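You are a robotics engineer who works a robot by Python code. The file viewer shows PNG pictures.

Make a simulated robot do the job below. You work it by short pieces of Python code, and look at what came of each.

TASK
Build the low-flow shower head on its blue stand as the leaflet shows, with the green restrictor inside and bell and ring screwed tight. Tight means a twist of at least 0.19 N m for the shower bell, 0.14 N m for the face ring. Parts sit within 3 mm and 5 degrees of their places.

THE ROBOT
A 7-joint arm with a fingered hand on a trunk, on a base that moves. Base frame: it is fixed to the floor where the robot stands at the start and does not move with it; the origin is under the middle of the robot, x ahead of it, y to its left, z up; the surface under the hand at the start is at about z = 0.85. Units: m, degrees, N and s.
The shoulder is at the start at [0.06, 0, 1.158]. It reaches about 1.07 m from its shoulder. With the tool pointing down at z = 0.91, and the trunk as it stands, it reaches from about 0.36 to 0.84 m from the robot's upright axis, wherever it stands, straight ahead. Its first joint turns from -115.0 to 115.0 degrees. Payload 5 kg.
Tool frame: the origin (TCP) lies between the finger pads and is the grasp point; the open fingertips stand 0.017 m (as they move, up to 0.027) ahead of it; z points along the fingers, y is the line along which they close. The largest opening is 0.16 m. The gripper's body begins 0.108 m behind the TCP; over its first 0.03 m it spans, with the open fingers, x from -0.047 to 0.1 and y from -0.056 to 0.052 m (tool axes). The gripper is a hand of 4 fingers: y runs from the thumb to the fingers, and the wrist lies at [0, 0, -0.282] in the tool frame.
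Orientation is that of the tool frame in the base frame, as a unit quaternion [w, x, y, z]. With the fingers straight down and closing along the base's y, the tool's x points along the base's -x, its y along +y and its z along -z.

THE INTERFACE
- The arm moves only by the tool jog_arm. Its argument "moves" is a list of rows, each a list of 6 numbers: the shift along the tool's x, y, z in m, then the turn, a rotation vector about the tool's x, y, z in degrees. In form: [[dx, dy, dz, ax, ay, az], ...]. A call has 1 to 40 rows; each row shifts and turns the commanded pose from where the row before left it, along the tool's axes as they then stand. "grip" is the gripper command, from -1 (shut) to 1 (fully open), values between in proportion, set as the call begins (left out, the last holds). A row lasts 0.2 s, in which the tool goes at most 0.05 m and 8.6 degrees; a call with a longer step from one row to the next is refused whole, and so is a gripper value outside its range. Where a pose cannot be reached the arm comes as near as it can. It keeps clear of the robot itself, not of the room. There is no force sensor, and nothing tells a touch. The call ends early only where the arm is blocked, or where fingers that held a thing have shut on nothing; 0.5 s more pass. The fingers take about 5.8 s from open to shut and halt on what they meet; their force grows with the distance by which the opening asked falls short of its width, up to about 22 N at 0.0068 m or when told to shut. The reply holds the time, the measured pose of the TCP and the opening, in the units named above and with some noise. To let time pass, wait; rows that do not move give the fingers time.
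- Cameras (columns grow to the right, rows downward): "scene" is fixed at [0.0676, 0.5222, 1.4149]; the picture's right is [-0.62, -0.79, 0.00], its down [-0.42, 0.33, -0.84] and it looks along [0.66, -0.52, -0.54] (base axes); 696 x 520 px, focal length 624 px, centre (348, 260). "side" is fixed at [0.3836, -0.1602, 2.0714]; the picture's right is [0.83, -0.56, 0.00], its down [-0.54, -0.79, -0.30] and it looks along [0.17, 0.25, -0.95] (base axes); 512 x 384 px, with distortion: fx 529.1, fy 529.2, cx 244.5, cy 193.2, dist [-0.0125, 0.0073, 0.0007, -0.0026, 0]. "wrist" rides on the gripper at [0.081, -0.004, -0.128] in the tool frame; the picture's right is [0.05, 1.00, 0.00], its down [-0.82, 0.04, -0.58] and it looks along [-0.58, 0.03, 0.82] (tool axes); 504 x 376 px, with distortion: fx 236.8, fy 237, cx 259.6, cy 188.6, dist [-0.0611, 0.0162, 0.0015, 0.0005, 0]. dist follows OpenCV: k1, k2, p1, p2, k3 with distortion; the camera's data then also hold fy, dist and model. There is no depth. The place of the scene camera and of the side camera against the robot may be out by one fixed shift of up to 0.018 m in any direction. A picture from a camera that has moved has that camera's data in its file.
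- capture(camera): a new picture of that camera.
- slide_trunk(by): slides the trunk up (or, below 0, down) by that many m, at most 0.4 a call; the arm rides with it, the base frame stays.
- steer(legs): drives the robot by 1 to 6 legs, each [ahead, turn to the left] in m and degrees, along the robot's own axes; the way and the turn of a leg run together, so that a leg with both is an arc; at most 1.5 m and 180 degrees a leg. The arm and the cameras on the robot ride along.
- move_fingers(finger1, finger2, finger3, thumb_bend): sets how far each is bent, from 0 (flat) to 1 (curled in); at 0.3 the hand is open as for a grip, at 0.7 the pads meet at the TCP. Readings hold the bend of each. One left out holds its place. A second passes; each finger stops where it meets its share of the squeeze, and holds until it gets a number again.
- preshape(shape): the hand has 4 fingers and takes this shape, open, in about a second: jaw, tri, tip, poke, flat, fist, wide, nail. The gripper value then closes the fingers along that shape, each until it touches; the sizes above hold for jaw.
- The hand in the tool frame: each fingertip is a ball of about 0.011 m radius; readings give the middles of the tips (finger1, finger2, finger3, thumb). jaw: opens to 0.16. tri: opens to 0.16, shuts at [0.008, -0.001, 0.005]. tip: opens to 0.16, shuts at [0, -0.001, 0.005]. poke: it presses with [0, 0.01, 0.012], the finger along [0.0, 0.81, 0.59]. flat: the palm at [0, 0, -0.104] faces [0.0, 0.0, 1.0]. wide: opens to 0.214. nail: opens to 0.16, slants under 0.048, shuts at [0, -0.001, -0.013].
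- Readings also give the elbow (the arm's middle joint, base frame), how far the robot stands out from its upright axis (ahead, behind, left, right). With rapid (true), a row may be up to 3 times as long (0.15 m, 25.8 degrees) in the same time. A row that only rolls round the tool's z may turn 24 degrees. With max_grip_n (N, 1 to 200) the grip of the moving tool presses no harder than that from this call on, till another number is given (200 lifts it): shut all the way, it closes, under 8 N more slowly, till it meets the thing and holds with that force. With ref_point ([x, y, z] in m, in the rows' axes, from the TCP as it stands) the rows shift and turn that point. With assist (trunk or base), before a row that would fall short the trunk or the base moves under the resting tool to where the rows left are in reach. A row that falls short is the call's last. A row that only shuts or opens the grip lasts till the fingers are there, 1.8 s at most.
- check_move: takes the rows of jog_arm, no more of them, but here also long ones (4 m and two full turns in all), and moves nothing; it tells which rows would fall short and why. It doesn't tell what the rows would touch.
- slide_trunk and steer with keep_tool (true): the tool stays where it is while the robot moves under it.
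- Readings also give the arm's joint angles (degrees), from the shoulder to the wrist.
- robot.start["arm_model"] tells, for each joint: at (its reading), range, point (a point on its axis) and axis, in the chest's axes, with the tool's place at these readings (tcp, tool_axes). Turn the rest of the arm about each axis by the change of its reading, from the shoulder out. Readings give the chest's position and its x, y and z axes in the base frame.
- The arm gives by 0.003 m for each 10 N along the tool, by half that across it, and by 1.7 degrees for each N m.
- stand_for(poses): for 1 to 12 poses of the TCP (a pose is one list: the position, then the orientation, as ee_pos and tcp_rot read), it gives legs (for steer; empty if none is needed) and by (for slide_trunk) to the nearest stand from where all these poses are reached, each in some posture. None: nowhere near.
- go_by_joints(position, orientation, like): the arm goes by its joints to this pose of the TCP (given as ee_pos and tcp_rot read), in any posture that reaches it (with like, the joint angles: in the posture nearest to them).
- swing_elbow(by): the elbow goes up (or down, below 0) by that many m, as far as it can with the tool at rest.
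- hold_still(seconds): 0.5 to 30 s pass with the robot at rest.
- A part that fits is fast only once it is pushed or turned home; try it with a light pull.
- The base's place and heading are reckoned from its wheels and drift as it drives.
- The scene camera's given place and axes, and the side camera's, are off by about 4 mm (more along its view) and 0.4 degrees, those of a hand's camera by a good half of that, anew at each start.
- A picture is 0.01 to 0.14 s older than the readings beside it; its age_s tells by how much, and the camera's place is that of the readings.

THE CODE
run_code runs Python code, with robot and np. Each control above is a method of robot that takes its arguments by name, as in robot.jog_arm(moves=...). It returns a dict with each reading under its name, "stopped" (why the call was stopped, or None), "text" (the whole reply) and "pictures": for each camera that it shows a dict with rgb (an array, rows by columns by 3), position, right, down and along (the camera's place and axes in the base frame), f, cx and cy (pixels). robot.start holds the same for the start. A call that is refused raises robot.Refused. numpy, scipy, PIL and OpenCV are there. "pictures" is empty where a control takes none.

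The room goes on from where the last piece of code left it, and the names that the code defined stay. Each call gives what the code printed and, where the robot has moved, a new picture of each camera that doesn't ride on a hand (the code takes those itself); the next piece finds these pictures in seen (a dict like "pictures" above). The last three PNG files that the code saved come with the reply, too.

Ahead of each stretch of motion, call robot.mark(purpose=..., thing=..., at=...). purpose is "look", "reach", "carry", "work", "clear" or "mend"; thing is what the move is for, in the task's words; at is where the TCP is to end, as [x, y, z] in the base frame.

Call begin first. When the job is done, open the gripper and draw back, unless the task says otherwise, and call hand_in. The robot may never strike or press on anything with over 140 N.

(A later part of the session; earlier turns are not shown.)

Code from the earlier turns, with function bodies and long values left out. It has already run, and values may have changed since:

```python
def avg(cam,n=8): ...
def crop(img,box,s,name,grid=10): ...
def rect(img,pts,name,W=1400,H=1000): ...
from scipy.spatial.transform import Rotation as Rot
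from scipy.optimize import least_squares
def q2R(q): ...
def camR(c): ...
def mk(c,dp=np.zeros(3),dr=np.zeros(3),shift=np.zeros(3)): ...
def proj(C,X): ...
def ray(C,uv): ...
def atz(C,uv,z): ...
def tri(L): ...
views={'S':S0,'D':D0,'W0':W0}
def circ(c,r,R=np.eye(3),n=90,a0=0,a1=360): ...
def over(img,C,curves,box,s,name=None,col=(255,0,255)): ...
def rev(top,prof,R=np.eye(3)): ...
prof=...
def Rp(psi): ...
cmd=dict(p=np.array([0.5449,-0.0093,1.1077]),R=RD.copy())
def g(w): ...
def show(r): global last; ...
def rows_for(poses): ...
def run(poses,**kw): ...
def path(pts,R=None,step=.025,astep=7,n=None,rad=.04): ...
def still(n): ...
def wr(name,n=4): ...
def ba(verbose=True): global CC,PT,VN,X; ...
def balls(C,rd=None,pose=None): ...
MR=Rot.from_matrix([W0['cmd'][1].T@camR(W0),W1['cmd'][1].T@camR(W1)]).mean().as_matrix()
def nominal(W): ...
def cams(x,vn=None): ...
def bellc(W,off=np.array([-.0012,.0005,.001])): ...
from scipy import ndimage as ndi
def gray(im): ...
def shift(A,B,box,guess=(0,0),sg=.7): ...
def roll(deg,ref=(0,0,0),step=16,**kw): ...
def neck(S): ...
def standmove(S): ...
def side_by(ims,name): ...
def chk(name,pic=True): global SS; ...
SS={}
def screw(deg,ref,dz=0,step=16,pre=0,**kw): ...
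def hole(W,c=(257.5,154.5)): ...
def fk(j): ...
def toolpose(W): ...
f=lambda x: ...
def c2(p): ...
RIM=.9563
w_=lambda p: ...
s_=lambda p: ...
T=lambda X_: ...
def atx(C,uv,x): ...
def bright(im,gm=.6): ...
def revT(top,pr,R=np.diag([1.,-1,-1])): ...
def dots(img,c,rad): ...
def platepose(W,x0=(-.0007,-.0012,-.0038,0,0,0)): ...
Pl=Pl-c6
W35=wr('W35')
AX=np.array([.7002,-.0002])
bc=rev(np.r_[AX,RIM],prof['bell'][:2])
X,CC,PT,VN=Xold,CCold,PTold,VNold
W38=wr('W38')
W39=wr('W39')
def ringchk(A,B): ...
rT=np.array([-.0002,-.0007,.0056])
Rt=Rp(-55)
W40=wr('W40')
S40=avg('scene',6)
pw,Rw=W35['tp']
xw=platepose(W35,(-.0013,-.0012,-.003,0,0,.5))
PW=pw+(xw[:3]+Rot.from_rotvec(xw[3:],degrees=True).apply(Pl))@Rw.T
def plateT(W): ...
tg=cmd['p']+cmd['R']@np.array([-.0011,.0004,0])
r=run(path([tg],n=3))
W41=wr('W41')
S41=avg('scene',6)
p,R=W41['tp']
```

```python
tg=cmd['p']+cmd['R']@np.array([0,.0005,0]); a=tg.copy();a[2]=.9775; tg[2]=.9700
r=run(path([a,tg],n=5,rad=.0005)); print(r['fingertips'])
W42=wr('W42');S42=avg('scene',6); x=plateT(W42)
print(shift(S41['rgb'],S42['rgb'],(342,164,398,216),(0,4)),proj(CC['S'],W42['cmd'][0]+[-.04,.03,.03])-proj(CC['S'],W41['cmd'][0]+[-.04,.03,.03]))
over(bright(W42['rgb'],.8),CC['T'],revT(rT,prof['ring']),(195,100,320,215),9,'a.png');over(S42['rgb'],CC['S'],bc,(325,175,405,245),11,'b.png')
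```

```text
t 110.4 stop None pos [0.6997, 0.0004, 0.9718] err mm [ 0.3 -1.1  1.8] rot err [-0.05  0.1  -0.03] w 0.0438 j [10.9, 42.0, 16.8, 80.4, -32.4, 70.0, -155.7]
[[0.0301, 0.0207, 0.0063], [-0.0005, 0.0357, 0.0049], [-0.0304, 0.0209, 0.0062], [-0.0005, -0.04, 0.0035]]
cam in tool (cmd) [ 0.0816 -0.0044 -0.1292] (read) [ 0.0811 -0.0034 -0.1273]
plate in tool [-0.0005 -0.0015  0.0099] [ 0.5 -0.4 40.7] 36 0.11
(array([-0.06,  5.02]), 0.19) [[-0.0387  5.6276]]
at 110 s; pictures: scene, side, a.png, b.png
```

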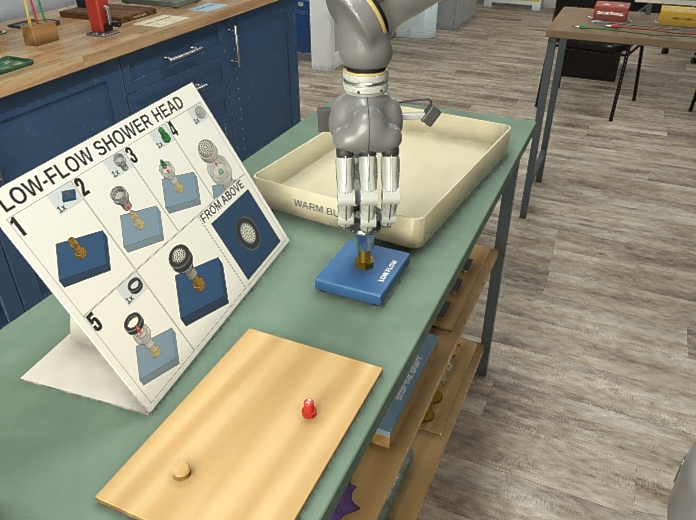

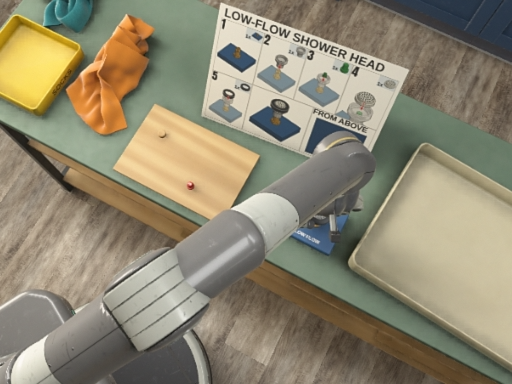

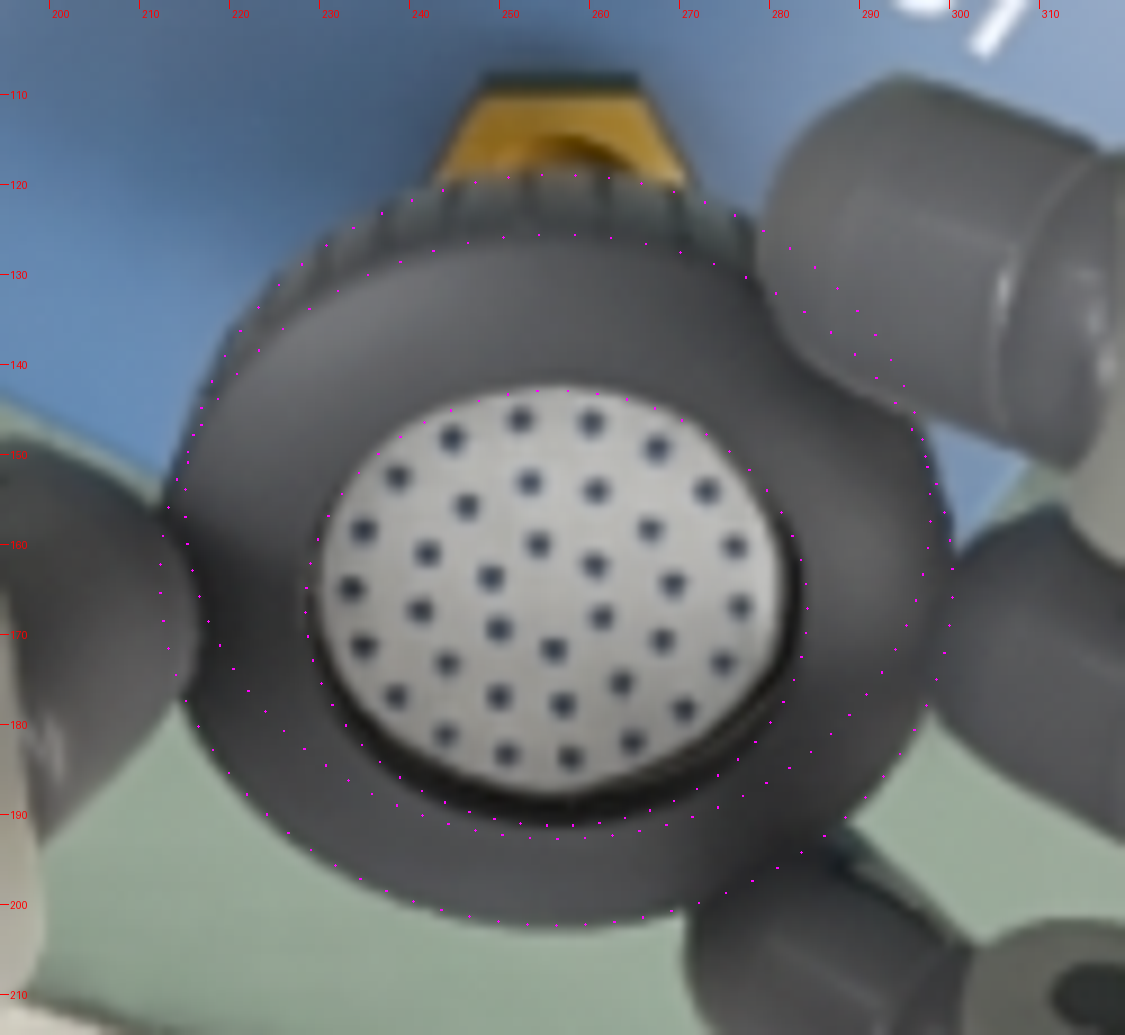

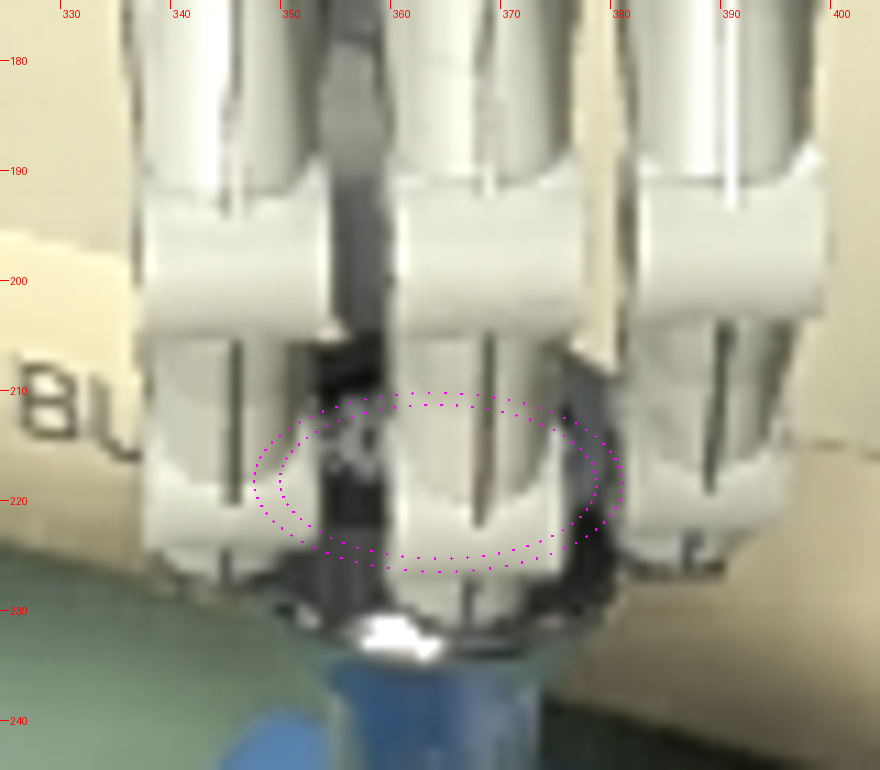

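```python
def ringfit(W,x0):
    # outer far edge of the ring's top against the table, and near edge of its hole against the plate
    gI=ndi.gaussian_filter(np.log(gray(W['rgb'])+15),.6); x=np.array(x0,float); C=CC['T']
    def pts(x): return [circ(x+[0,0,.001],.0295,n=30,a0=168,a1=245),circ(x,.0187,n=30,a0=-60,a1=60)]
    out=[]
    for Pq in pts(x):
        uv=proj(C,Pq);c=proj(C,x)[0];t=np.gradient(uv,axis=0);n=np.stack([t[:,1],-t[:,0]],1);n/=np.linalg.norm(n,axis=1)[:,None];n*=np.sign(((uv-c)*n).sum(1))[:,None]
        s=np.linspace(-4,4,81);q=uv[:,None]+n[:,None]*s[None,:,None];v=ndi.map_coordinates(gI,[q[...,1],q[...,0]],order=3)
        out.append(uv+n*s[np.abs(np.gradient(v,axis=1)).argmax(1)][:,None])
    def f(x):
        r=[]
        for E,(rad,dz) in zip(out,[(.0295,.001),(.0187,0)]): r+=[np.linalg.norm(atz(C,e,x[2]+dz)[:2]-x[:2])-rad for e in E]
        return np.array(r)*1e3
    s=least_squares(lambda y:f(np.array([x0[0],y[0],y[1]])),x[1:],x_scale=.001,loss='soft_l1',f_scale=.1); return np.r_[x0[0],s.x],round(s.fun.std(),2)
def ribs(W,c):
    a=np.linspace(-45,22,135); uv=proj(CC['T'],circ(np.array(c)+[0,0,.008],.0295,n=135,a0=-45,a1=22)); v=ndi.map_coordinates(np.log(gray(W['rgb'])+5),[uv[:,1],uv[:,0]]); v=v-ndi.gaussian_filter1d(v,12)
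    best=max(range(28,40),key=lambda n:abs((v*np.exp(1j*np.radians(a*n))).sum())); return best,round(np.degrees(np.angle(-(v*np.exp(1j*np.radians(a*best))).sum()))/best,1)
def rchk(name,z0=None,pic=True):
    global rz
    W=wr(name);S=avg('scene',6);SS[name]=S; x=plateT(W); rf,e=ringfit(W,[x[0],x[1],rz if z0 is None else z0]); rf,e=ringfit(W,rf); rz=rf[2]
    print('ring',rf,e,'ring top over plate top mm',round((x[2]-rf[2])*1e3,2),'ribs',ribs(W,rf),'stand',standmove(S),last['fingertips'])
    lag=[Rot.from_matrix(cmd['R'].T@M).as_rotvec(degrees=True)[2] for M in (fk(last['joint angles'])[1],q2R(last['tcp_rot']),camR(W)@MR.T)]; print('lag',np.round(lag,2))
    if pic: side_by([over(bright(W['rgb'],.8),CC['T'],revT(rf,prof['ring']),(185,95,330,225),5),crop(S['rgb'],(320,195,410,288),7,None)],'a.png')
    return W,S
rz=.0056
print(ringfit(W42,[x[0],x[1],rz]),ribs(W42,rT))
robot.mark(purpose='work',thing='face ring',at=[0.700,0.0,0.965])
rref=(-.0003,-.0008,0)
r=screw(180,rref); W43,S43=rchk('W43')
```

```text
(array([-0.0005, -0.001 ,  0.0059]), np.float64(0.38)) (35, np.float64(3.9))
t 113.2 stop None pos [0.7011, 0.0, 0.9712] err mm [ 0.  -1.   1.2] rot err [ 0.21 -0.15  0.33] w 0.0437 j [-15.6, 43.6, -24.2, 79.9, -0.9, 71.3, 3.6]
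cam in tool (cmd) [ 0.0802 -0.0021 -0.1276] (read) [ 0.0806 -0.0037 -0.1266]
plate in tool [-0.0013  0.      0.009 ] [  -0.5    0.8 -139.7] 36 0.13
ring [-0.0013 -0.0004  0.0067] 0.55 ring top over plate top mm 2.3 ribs (35, np.float64(3.4)) stand [[0.09, 0.1], [0.41, -0.11]] [[0.0301, 0.0207, 0.0063], [-0.0001, 0.0356, 0.0047], [-0.0304, 0.0209, 0.0062], [-0.0005, -0.04, 0.0035]]
lag [0.31 0.33 0.28]
at 113 s; pictures: scene, side, a.png
```

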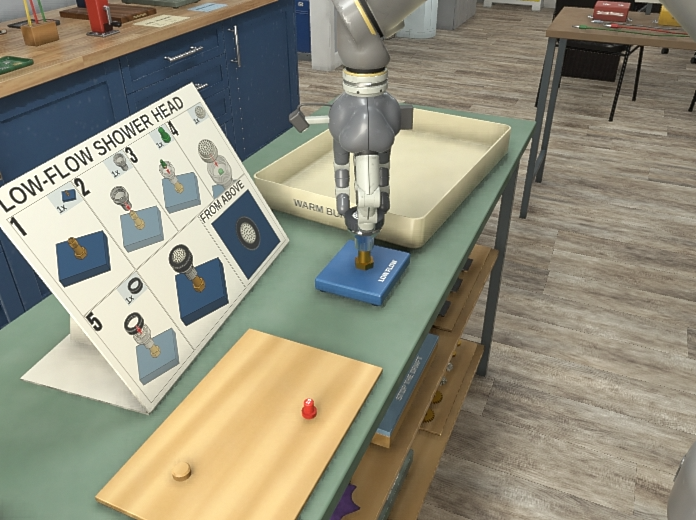

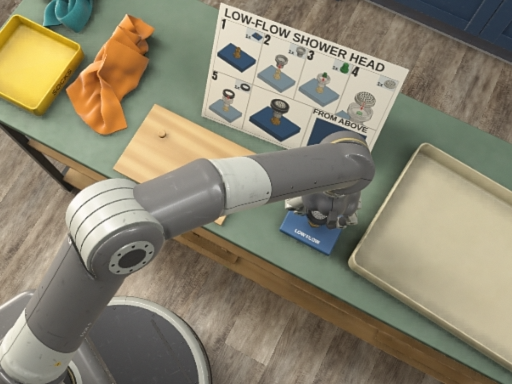

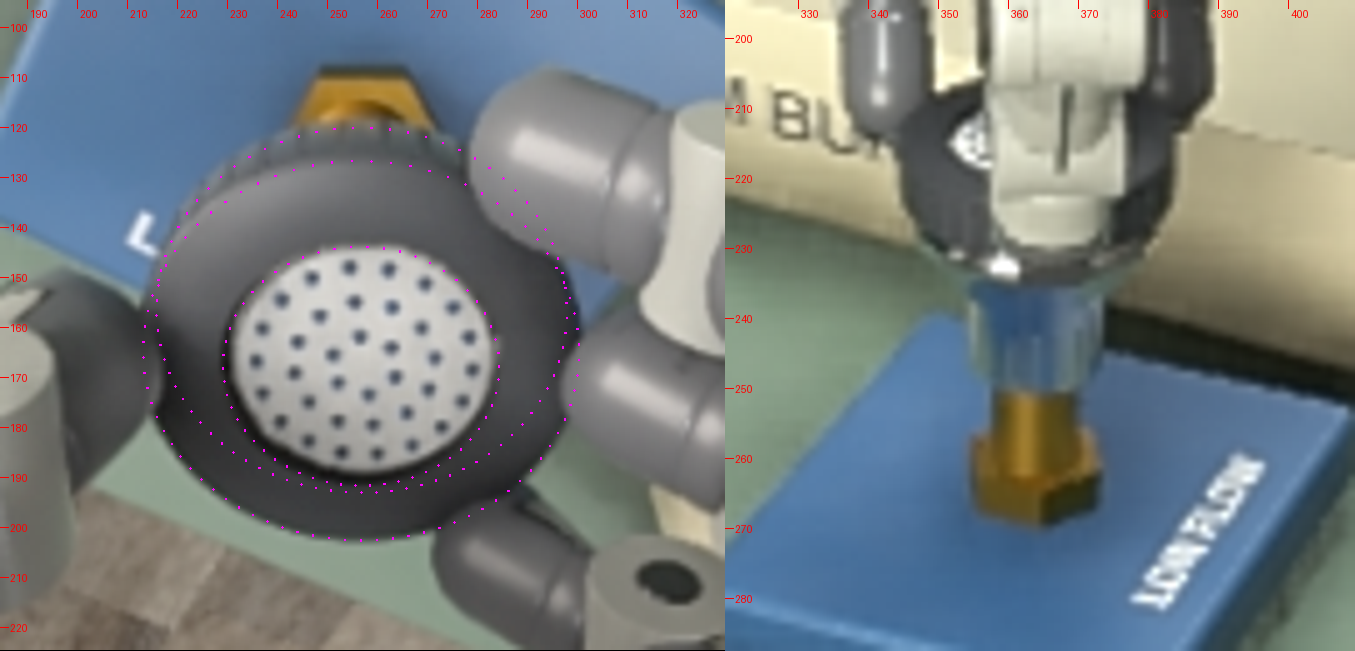

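```python
r=screw(165,rref,dz=.0008); W44,S44=rchk('W44')
```

```text
t 116.0 stop None pos [0.6988, 0.0002, 0.9697] err mm [-0.6 -1.   0.5] rot err [ 0.32 -0.06 -0.05] w 0.0433 j [-36.8, 59.3, -64.8, 81.0, 28.9, 87.3, 142.6]
cam in tool (cmd) [ 0.0817 -0.0029 -0.1269] (read) [ 0.0804 -0.0038 -0.1265]
plate in tool [-0.0003 -0.0011  0.0085] [ 0.8  0.7 55.7] 36 0.13
ring [-0.0003 -0.0005  0.0058] 0.53 ring top over plate top mm 2.66 ribs (35, np.float64(3.6)) stand [[0.01, 0.12], [0.06, 0.05]] [[0.0301, 0.0207, 0.0063], [-0.0001, 0.0356, 0.0047], [-0.0304, 0.0209, 0.0062], [-0.0008, -0.0389, 0.0047]]
lag [ 0.04 -0.05 -0.07]
at 116 s; pictures: scene, side, a.png
```

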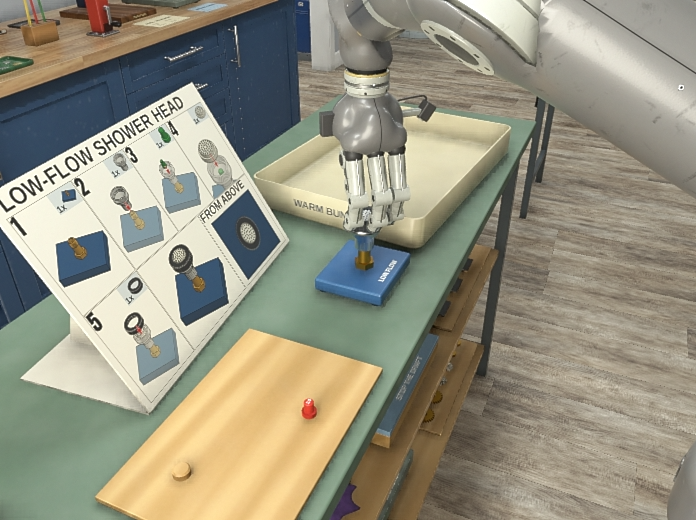

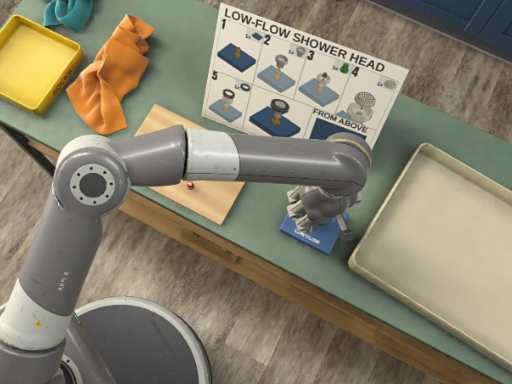

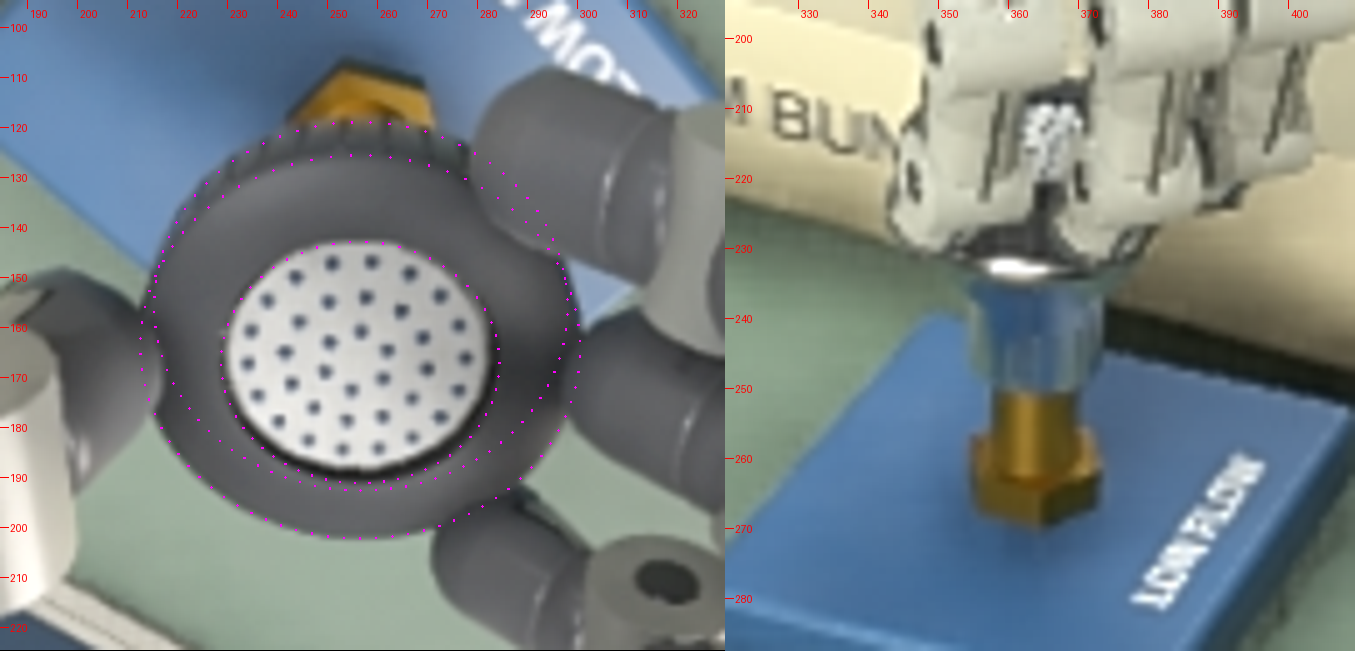

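```python
r=screw(-345,rref,step=23.6,pre=1,dz=.0047,grip=g(.073))
W45,S45=rchk('W45',z0=0.0,pic=False)
r=run(still(1),grip=-1,max_grip_n=8)
W46,S46=rchk('W46',pic=False)
r=screw(180,rref,dz=.0015); W47,S47=rchk('W47')
```

```text
t 120.7 stop None pos [0.6985, 0.001, 0.9654] err mm [-0.9 -0.5  0.9] rot err [0.26 0.   0.08] w 0.0733 j [10.8, 42.1, 16.6, 81.1, -31.9, 68.6, -155.3]
cam in tool (cmd) [ 0.0823 -0.0043 -0.1275] (read) [ 0.0814 -0.0054 -0.1266]
plate in tool [-0.001  -0.0016  0.0037] [ 0.5  0.1 40.9] 36 0.12
ring [-0.001  -0.0011  0.0013] 0.51 ring top over plate top mm 2.37 ribs (35, np.float64(-1.0)) stand [[0.02, 0.15], [-0.07, 0.14]] [[0.0299, 0.0471, 0.0053], [-0.0004, 0.0476, 0.0061], [-0.0304, 0.047, 0.007], [-0.0004, -0.0487, 0.0043]]
lag [-0.    0.08 -0.13]
t 123.4 stop None pos [0.698, 0.0007, 0.9653] err mm [-1.4 -0.8  0.8] rot err [ 0.21 -0.15  0.49] w 0.0445 j [10.8, 42.1, 16.5, 81.2, -31.8, 68.6, -155.0]
cam in tool (cmd) [ 0.0827 -0.0023 -0.1282] (read) [ 0.0809 -0.0042 -0.1276]
plate in tool [-0.0012 -0.0019  0.0032] [ 0.8  0.2 40.4] 36 0.13
ring [-0.0012 -0.0013  0.0009] 0.45 ring top over plate top mm 2.32 ribs (35, np.float64(-1.6)) stand [[0.02, 0.15], [-0.11, 0.08]] [[0.0303, 0.0209, 0.0058], [-0.0003, 0.0366, 0.0056], [-0.0312, 0.0227, 0.0068], [0.0001, -0.0424, 0.0039]]
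lag [0.4  0.49 0.33]
t 126.4 stop None pos [0.7018, -0.0, 0.9632] err mm [ 0.7 -1.   0.2] rot err [-0.21  0.15  0.38] w 0.0445 j [-15.2, 43.7, -23.5, 80.5, -0.6, 69.8, 4.2]
cam in tool (cmd) [ 0.0791 -0.0037 -0.1282] (read) [ 0.0799 -0.005  -0.1278]
plate in tool [-0.0019 -0.0006  0.0016] [   0.     1.  -139.6] 36 0.11
ring [-0.0019 -0.0012  0.001 ] 0.46 ring top over plate top mm 0.54 ribs (34, np.float64(-2.2)) stand [[0.11, 0.11], [0.47, -0.26]] [[0.0301, 0.0204, 0.0057], [-0.0003, 0.0366, 0.0056], [-0.0312, 0.0227, 0.0068], [-0.0001, -0.041, 0.0036]]
lag [0.37 0.38 0.3 ]
at 126 s; pictures: scene, side, a.png
```

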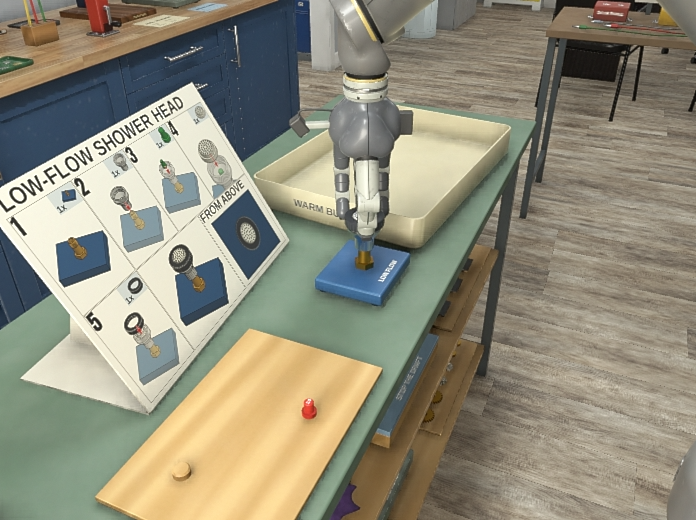

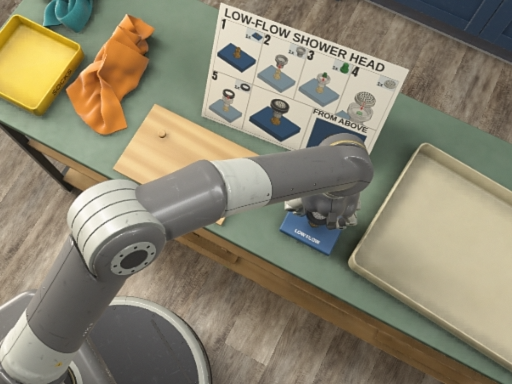

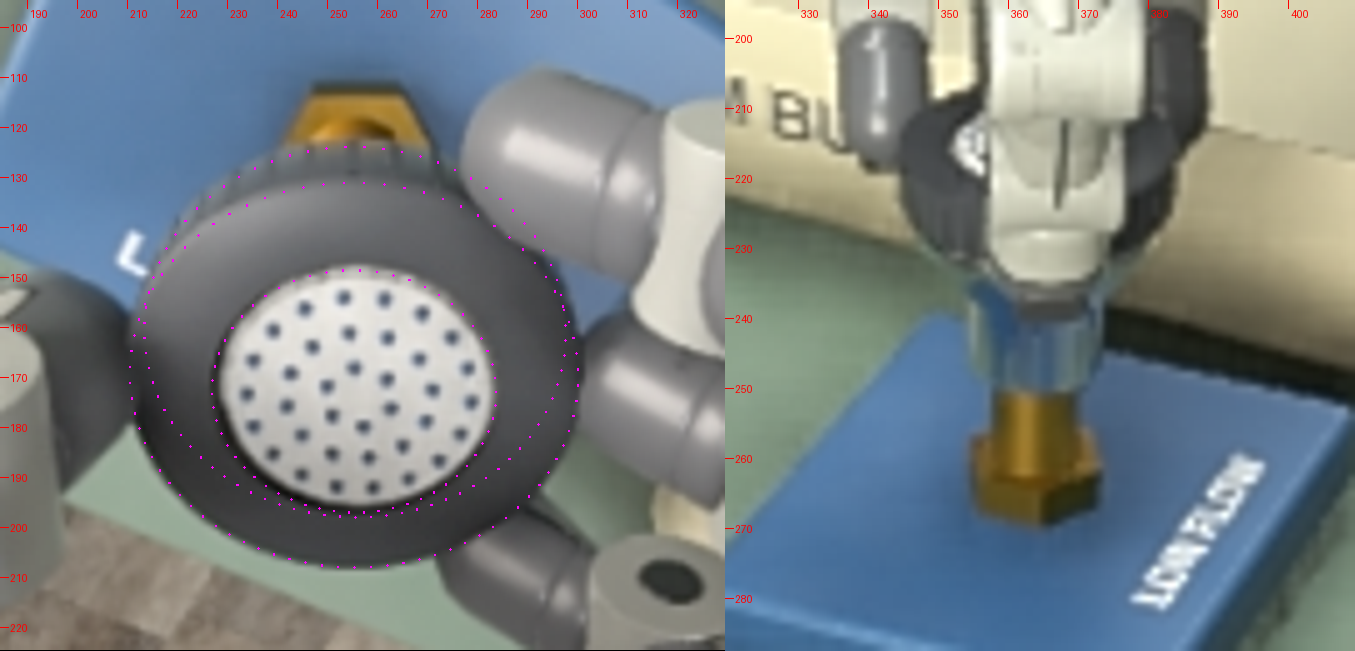

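```python
r=screw(165,rref,dz=.0008); W48,S48=rchk('W48')
```

```text
t 129.3 stop None pos [0.6973, 0.001, 0.9629] err mm [-2.1 -0.2  0.7] rot err [-0.23  0.12  0.68] w 0.0445 j [-36.4, 59.8, -64.1, 80.8, 28.8, 87.0, 143.6]
cam in tool (cmd) [ 0.0829 -0.0031 -0.129 ] (read) [ 0.0822 -0.0054 -0.1281]
plate in tool [-0.0009 -0.0017  0.0007] [ 0.9  0.1 55.2] 36 0.12
ring [-0.0009 -0.0013 -0.0001] 0.61 ring top over plate top mm 0.84 ribs (35, np.float64(-2.6)) stand [[0.01, 0.12], [0.1, -0.04]] [[0.0301, 0.0204, 0.0057], [-0.0003, 0.0366, 0.0056], [-0.0304, 0.0227, 0.0062], [-0.0001, -0.041, 0.0036]]
lag [0.75 0.68 0.7 ]
at 129 s; pictures: scene, side, a.png
```

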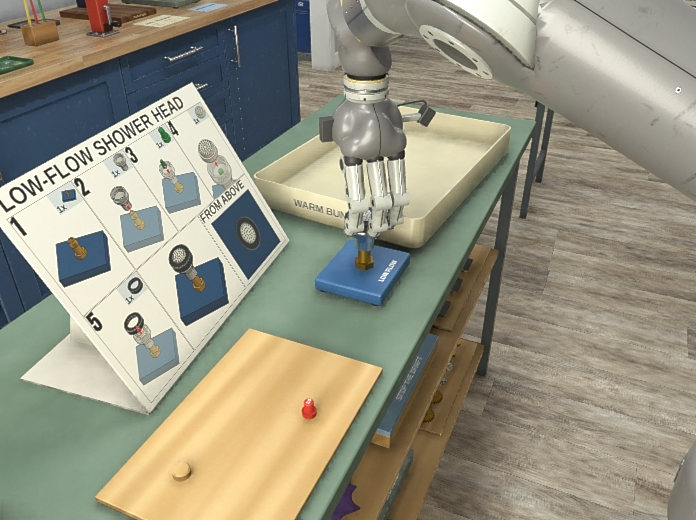

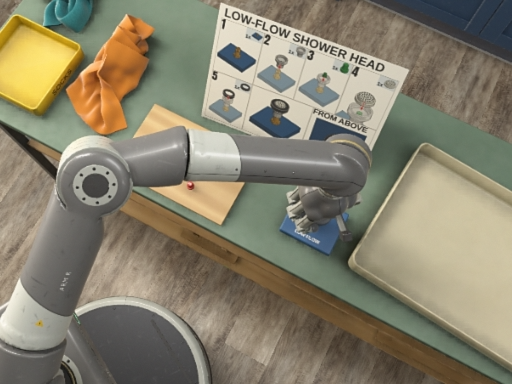

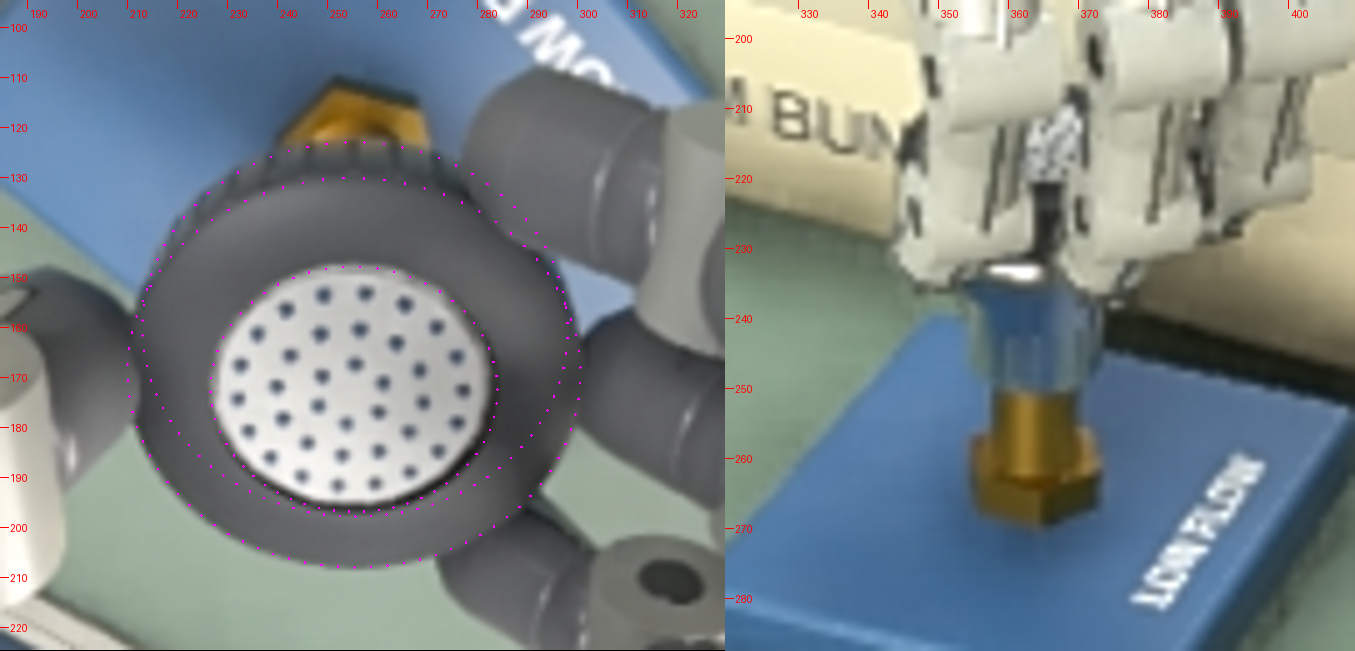

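```python
r=screw(-345,rref,step=23.6,pre=1,grip=g(.073))
r=run(still(1),grip=-1,max_grip_n=8)
W49,S49=rchk('W49',pic=False)
r=screw(180,rref,dz=.0015); W50,S50=rchk('W50')
```

```text
t 133.8 stop None pos [0.6999, 0.0002, 0.9635] err mm [ 0.5 -1.3  1.3] rot err [ 0.15 -0.05 -0.28] w 0.0734 j [11.3, 42.5, 17.3, 81.2, -32.4, 68.3, -155.2]
t 136.3 stop None pos [0.6998, -0.0005, 0.9623] err mm [ 0.4 -2.   0.1] rot err [ 0.15 -0.05  0.08] w 0.0449 j [11.3, 42.5, 17.1, 81.1, -32.2, 68.3, -154.9]
cam in tool (cmd) [ 0.0834 -0.0051 -0.1279] (read) [ 0.0819 -0.0041 -0.1279]
plate in tool [-0.0011 -0.0011  0.0005] [ 0.5 -0.  40.6] 36 0.11
ring [-0.0011 -0.0007  0.    ] 0.3 ring top over plate top mm 0.4 ribs (35, np.float64(-5.1)) stand [[0.03, 0.15], [-0.01, 0.01]] [[0.0296, 0.0218, 0.0054], [0.0, 0.0376, 0.0063], [-0.0301, 0.0246, 0.0069], [-0.0001, -0.04, 0.0043]]
lag [0.22 0.08 0.11]
t 139.3 stop None pos [0.6997, -0.0009, 0.9606] err mm [-1.4 -1.9 -0.1] rot err [-0.1  -0.05  0.38] w 0.0445 j [-14.8, 43.8, -22.9, 80.4, -1.2, 69.7, 4.6]
cam in tool (cmd) [ 0.0808 -0.0035 -0.128 ] (read) [ 0.083  -0.0038 -0.1282]
plate in tool [-0.0017  0.0001 -0.0006] [  -0.2    0.8 -139.6] 36 0.1
ring [-0.0017 -0.0003  0.0004] 0.17 ring top over plate top mm -1.03 ribs (34, np.float64(4.6)) stand [[0.12, 0.12], [0.45, -0.21]] [[0.0296, 0.0218, 0.0054], [0.0, 0.0376, 0.0063], [-0.03, 0.0233, 0.007], [-0.0001, -0.04, 0.0043]]
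lag [0.35 0.38 0.31]
at 139 s; pictures: scene, side, a.png
```

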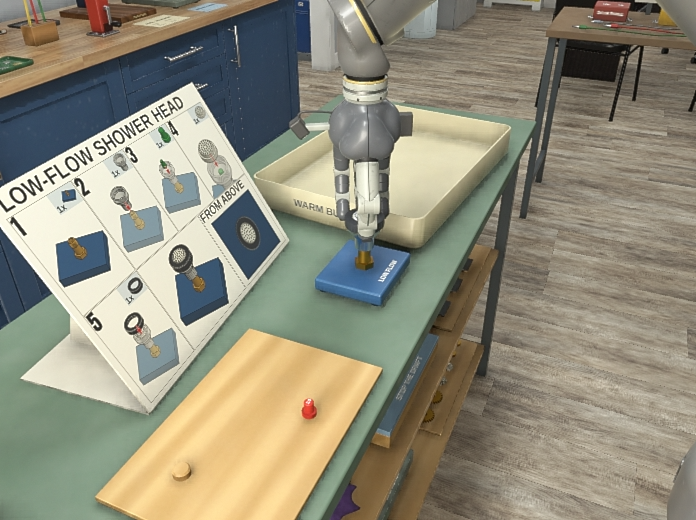

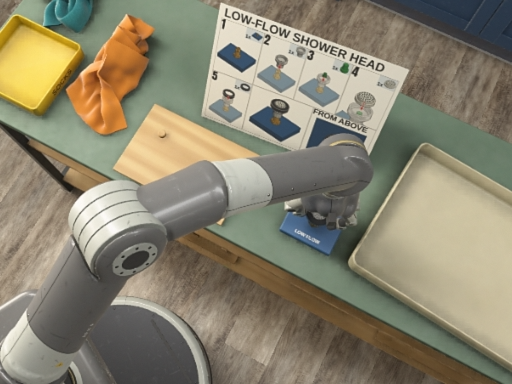

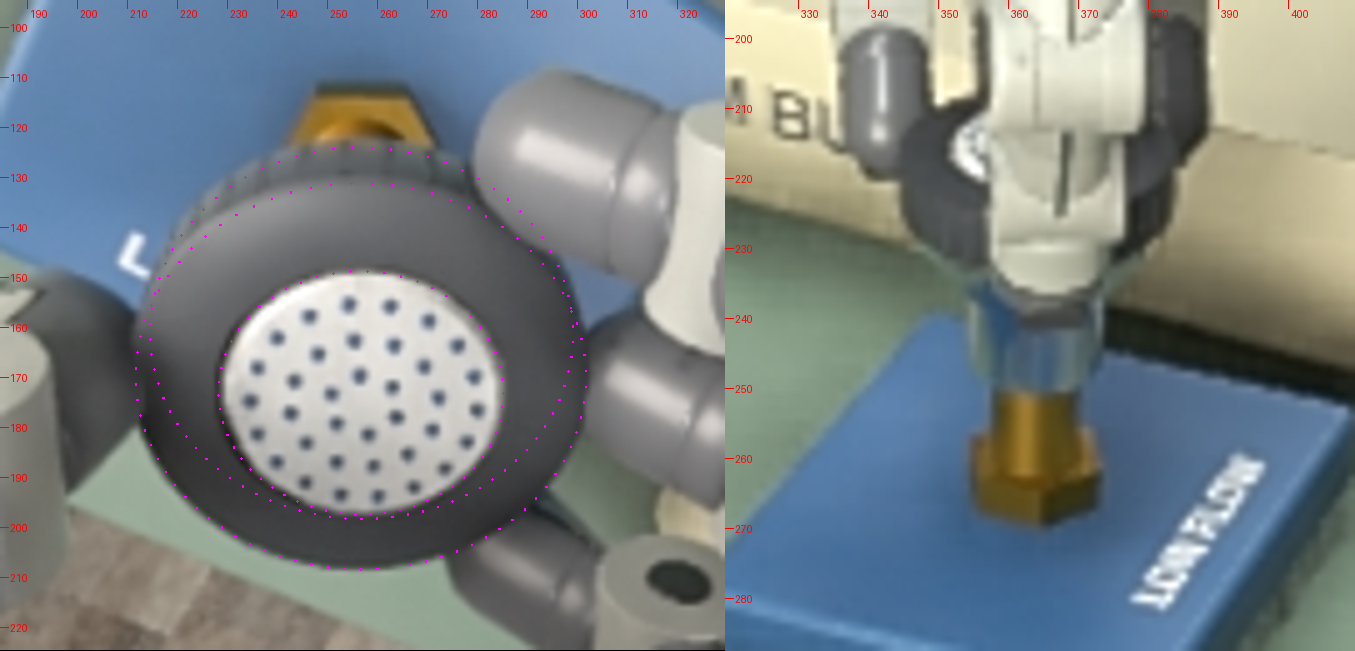

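```python
r=screw(165,rref,dz=.0008,step=14); W51,S51=rchk('W51')
```

```text
t 142.3 stop None pos [0.6998, -0.0005, 0.9605] err mm [ 0.4 -1.7  0.6] rot err [-0.03 -0.16  0.46] w 0.0441 j [-36.3, 60.0, -64.1, 80.9, 29.4, 86.7, 143.2]
cam in tool (cmd) [ 0.082  -0.0034 -0.1286] (read) [ 0.0802 -0.003  -0.1282]
plate in tool [-0.0003 -0.0009 -0.0019] [ 1.   0.3 55.3] 36 0.13
ring [-0.0003 -0.0005 -0.0009] 0.31 ring top over plate top mm -1.05 ribs (36, np.float64(4.4)) stand [[0.01, 0.12], [0.07, 0.02]] [[0.0296, 0.0218, 0.0054], [0.0, 0.0376, 0.0063], [-0.03, 0.0233, 0.007], [-0.0001, -0.04, 0.0043]]
lag [0.55 0.46 0.46]
at 142 s; pictures: scene, side, a.png
```

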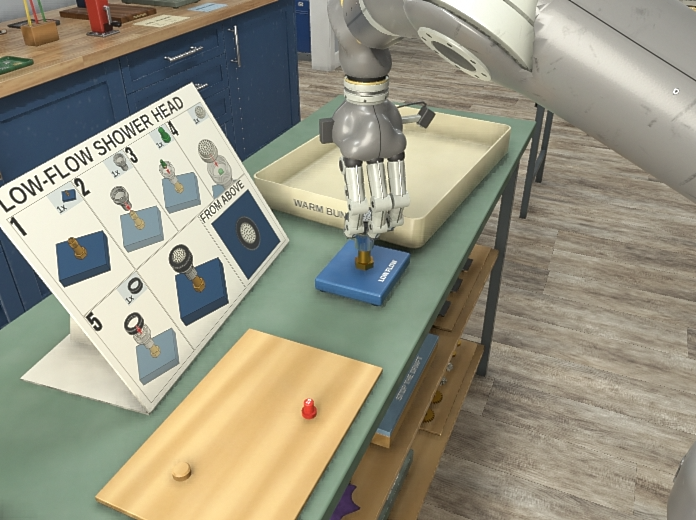

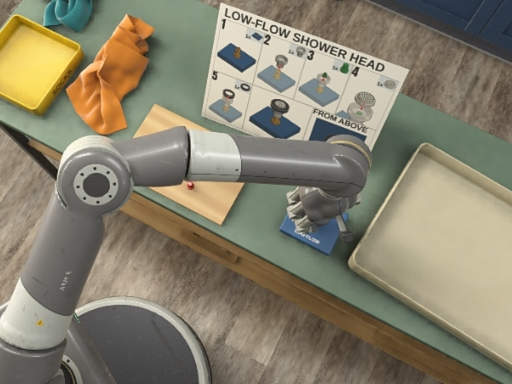

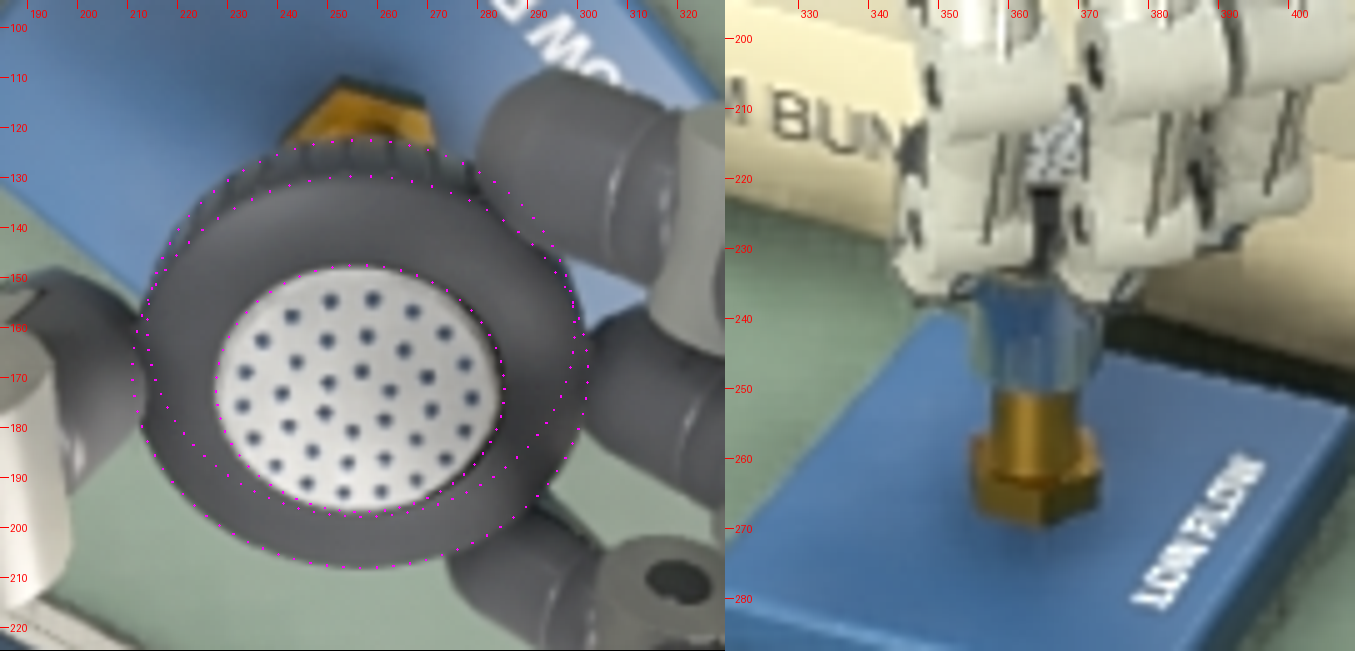

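```python
r=screw(-345,rref,step=23.6,pre=1,grip=g(.073))
r=run(still(1),grip=-1,max_grip_n=8)
W52,S52=rchk('W52',pic=False)
r=screw(75,rref,dz=.001,step=12); W53,S53=rchk('W53')
side_by([crop(bright(views[k]['rgb'],.7),(205,105,305,160),7,None) for k in ('W52','W53')],'b.png')
```

```text
t 146.8 stop None pos [0.6992, 0.0011, 0.9594] err mm [-0.2 -0.4 -0.5] rot err [-0.05  0.1  -0.03] w 0.0732 j [11.2, 42.9, 17.3, 80.9, -32.6, 68.5, -154.9]
t 149.3 stop None pos [0.6989, 0.0011, 0.9592] err mm [-0.5 -0.4 -0.7] rot err [-0.05  0.1   0.23] w 0.0457 j [11.1, 42.8, 17.1, 81.0, -32.5, 68.4, -154.6]
cam in tool (cmd) [ 0.0817 -0.0035 -0.1275] (read) [ 0.0814 -0.0039 -0.1281]
plate in tool [-0.0004 -0.0013 -0.003 ] [ 0.6 -0.3 40.4] 36 0.11
ring [-0.0004 -0.0009 -0.0018] 0.32 ring top over plate top mm -1.21 ribs (35, np.float64(0.0)) stand [[0.05, 0.14], [-0.08, 0.03]] [[0.0292, 0.0236, 0.0062], [-0.0001, 0.0377, 0.0058], [-0.0296, 0.0225, 0.0061], [0.0, -0.0407, 0.0048]]
lag [0.23 0.23 0.28]
t 151.1 stop None pos [0.6974, 0.0013, 0.9569] err mm [-2.8 -0.8 -2. ] rot err [-0.19  0.27 -0.08] w 0.0447 j [1.6, 41.8, 2.4, 81.0, -20.0, 67.4, -87.5]
cam in tool (cmd) [ 0.0815 -0.0058 -0.1276] (read) [ 0.0798 -0.0036 -0.1292]
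plate in tool [-0.0037 -0.0012 -0.0041] [  0.    0.4 -34.3] 36 0.1
ring [-0.0037 -0.0009 -0.0021] 0.51 ring top over plate top mm -1.96 ribs (36, np.float64(-2.0)) stand [[0.13, -0.06], [-0.08, 0.02]] [[0.0297, 0.018, 0.005], [-0.0001, 0.0377, 0.0058], [-0.0308, 0.025, 0.0061], [0.0, -0.0407, 0.0048]]
lag [-0.08 -0.08 -0.18]
at 151 s; pictures: scene, side, a.png, b.png
```

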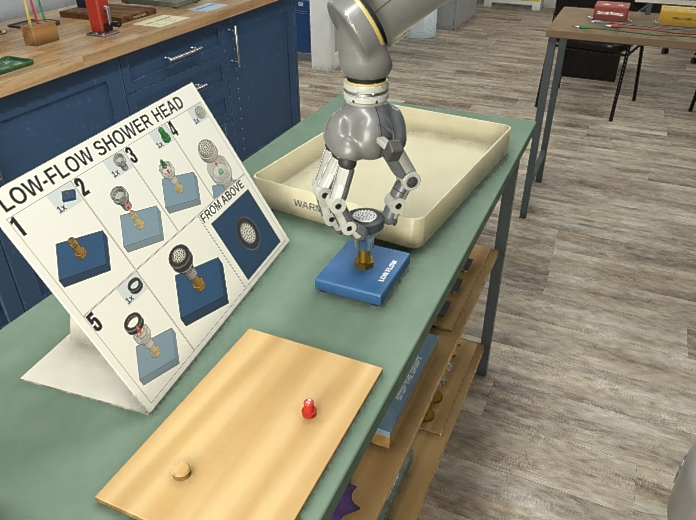

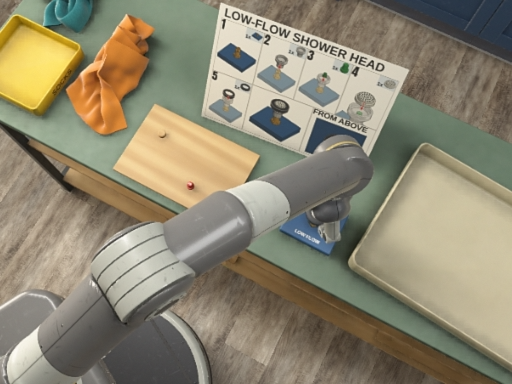

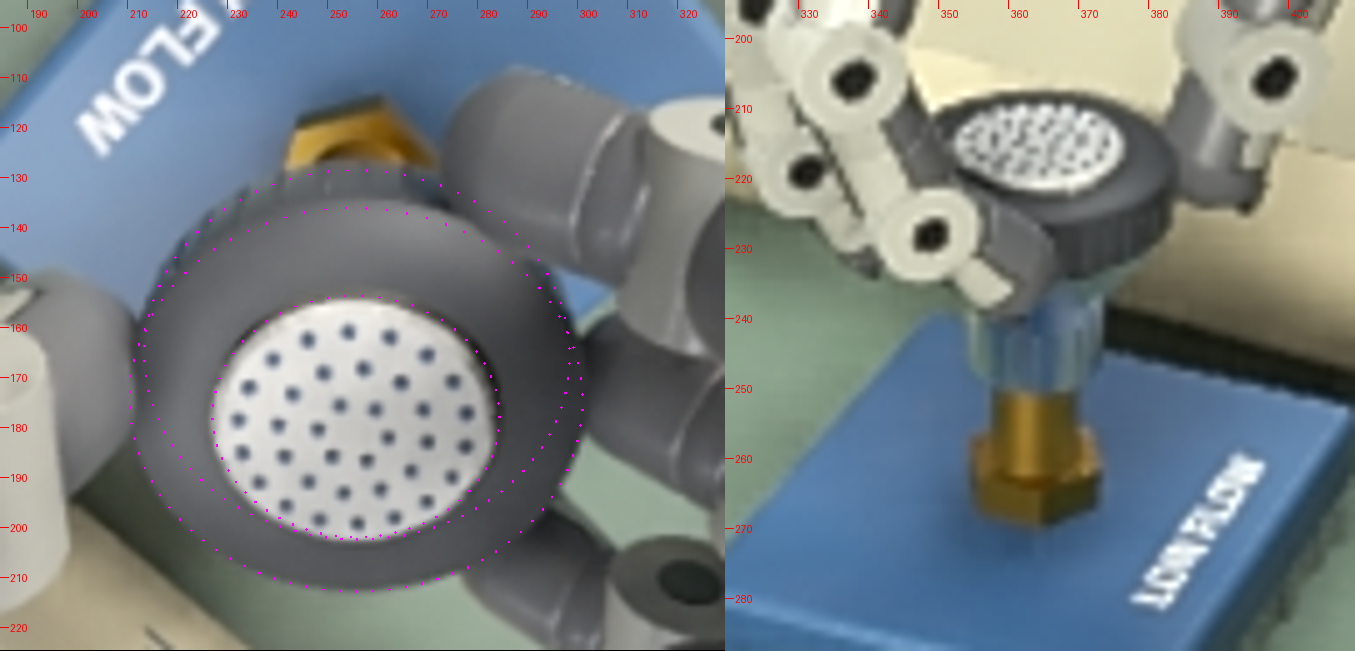

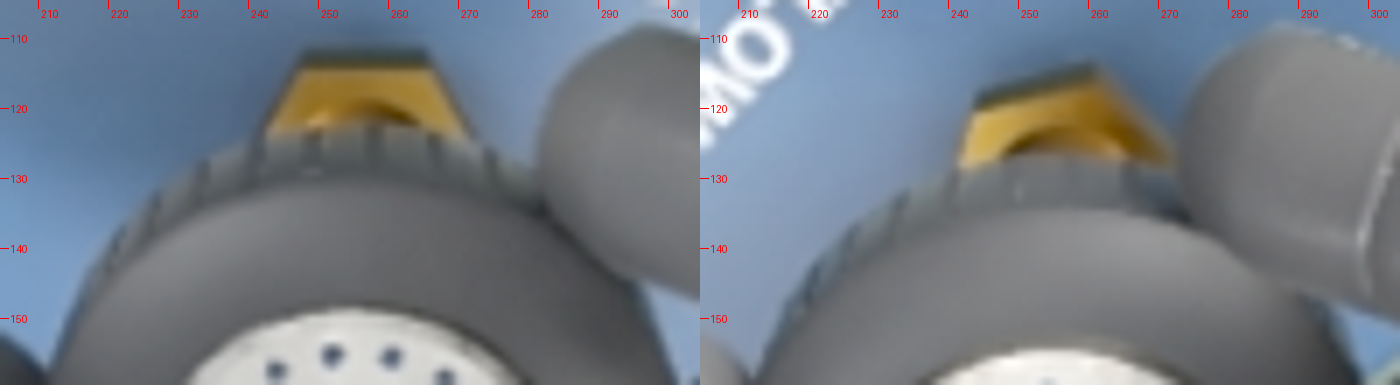

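```python
r=screw(16,rref,step=4,pre=1,grip=-1,max_grip_n=11); W54,S54=rchk('W54')
side_by([crop(bright(views[k]['rgb'],.7),(205,105,305,160),7,None) for k in ('W53','W54')],'b.png')
side_by([crop(bright(SS[k]['rgb'],.5),(340,200,395,255),12,None) for k in ('W53','W54')],'c.png')
```

```text
t 152.5 stop None pos [0.699, 0.0009, 0.9585] err mm [-1.5 -1.2 -0.4] rot err [ 0.11  0.33 -0.72] w 0.0437 j [-1.8, 42.0, -2.6, 80.8, -16.2, 67.6, -74.6]
cam in tool (cmd) [ 0.0823 -0.006  -0.1292] (read) [ 0.0826 -0.0034 -0.1291]
plate in tool [-0.0036 -0.001  -0.0032] [ -0.3   0.1 -49.8] 36 0.11
ring [-0.0036 -0.0008 -0.003 ] 1.28 ring top over plate top mm -0.25 ribs (33, np.float64(5.4)) stand [[0.06, -0.03], [-0.17, -0.01]] [[0.0298, 0.017, 0.0055], [-0.0001, 0.0377, 0.0058], [-0.0296, 0.0234, 0.0065], [-0.0006, -0.0401, 0.0044]]
lag [-0.7  -0.72 -0.62]
at 153 s; pictures: scene, side, a.png, b.png, c.png
```

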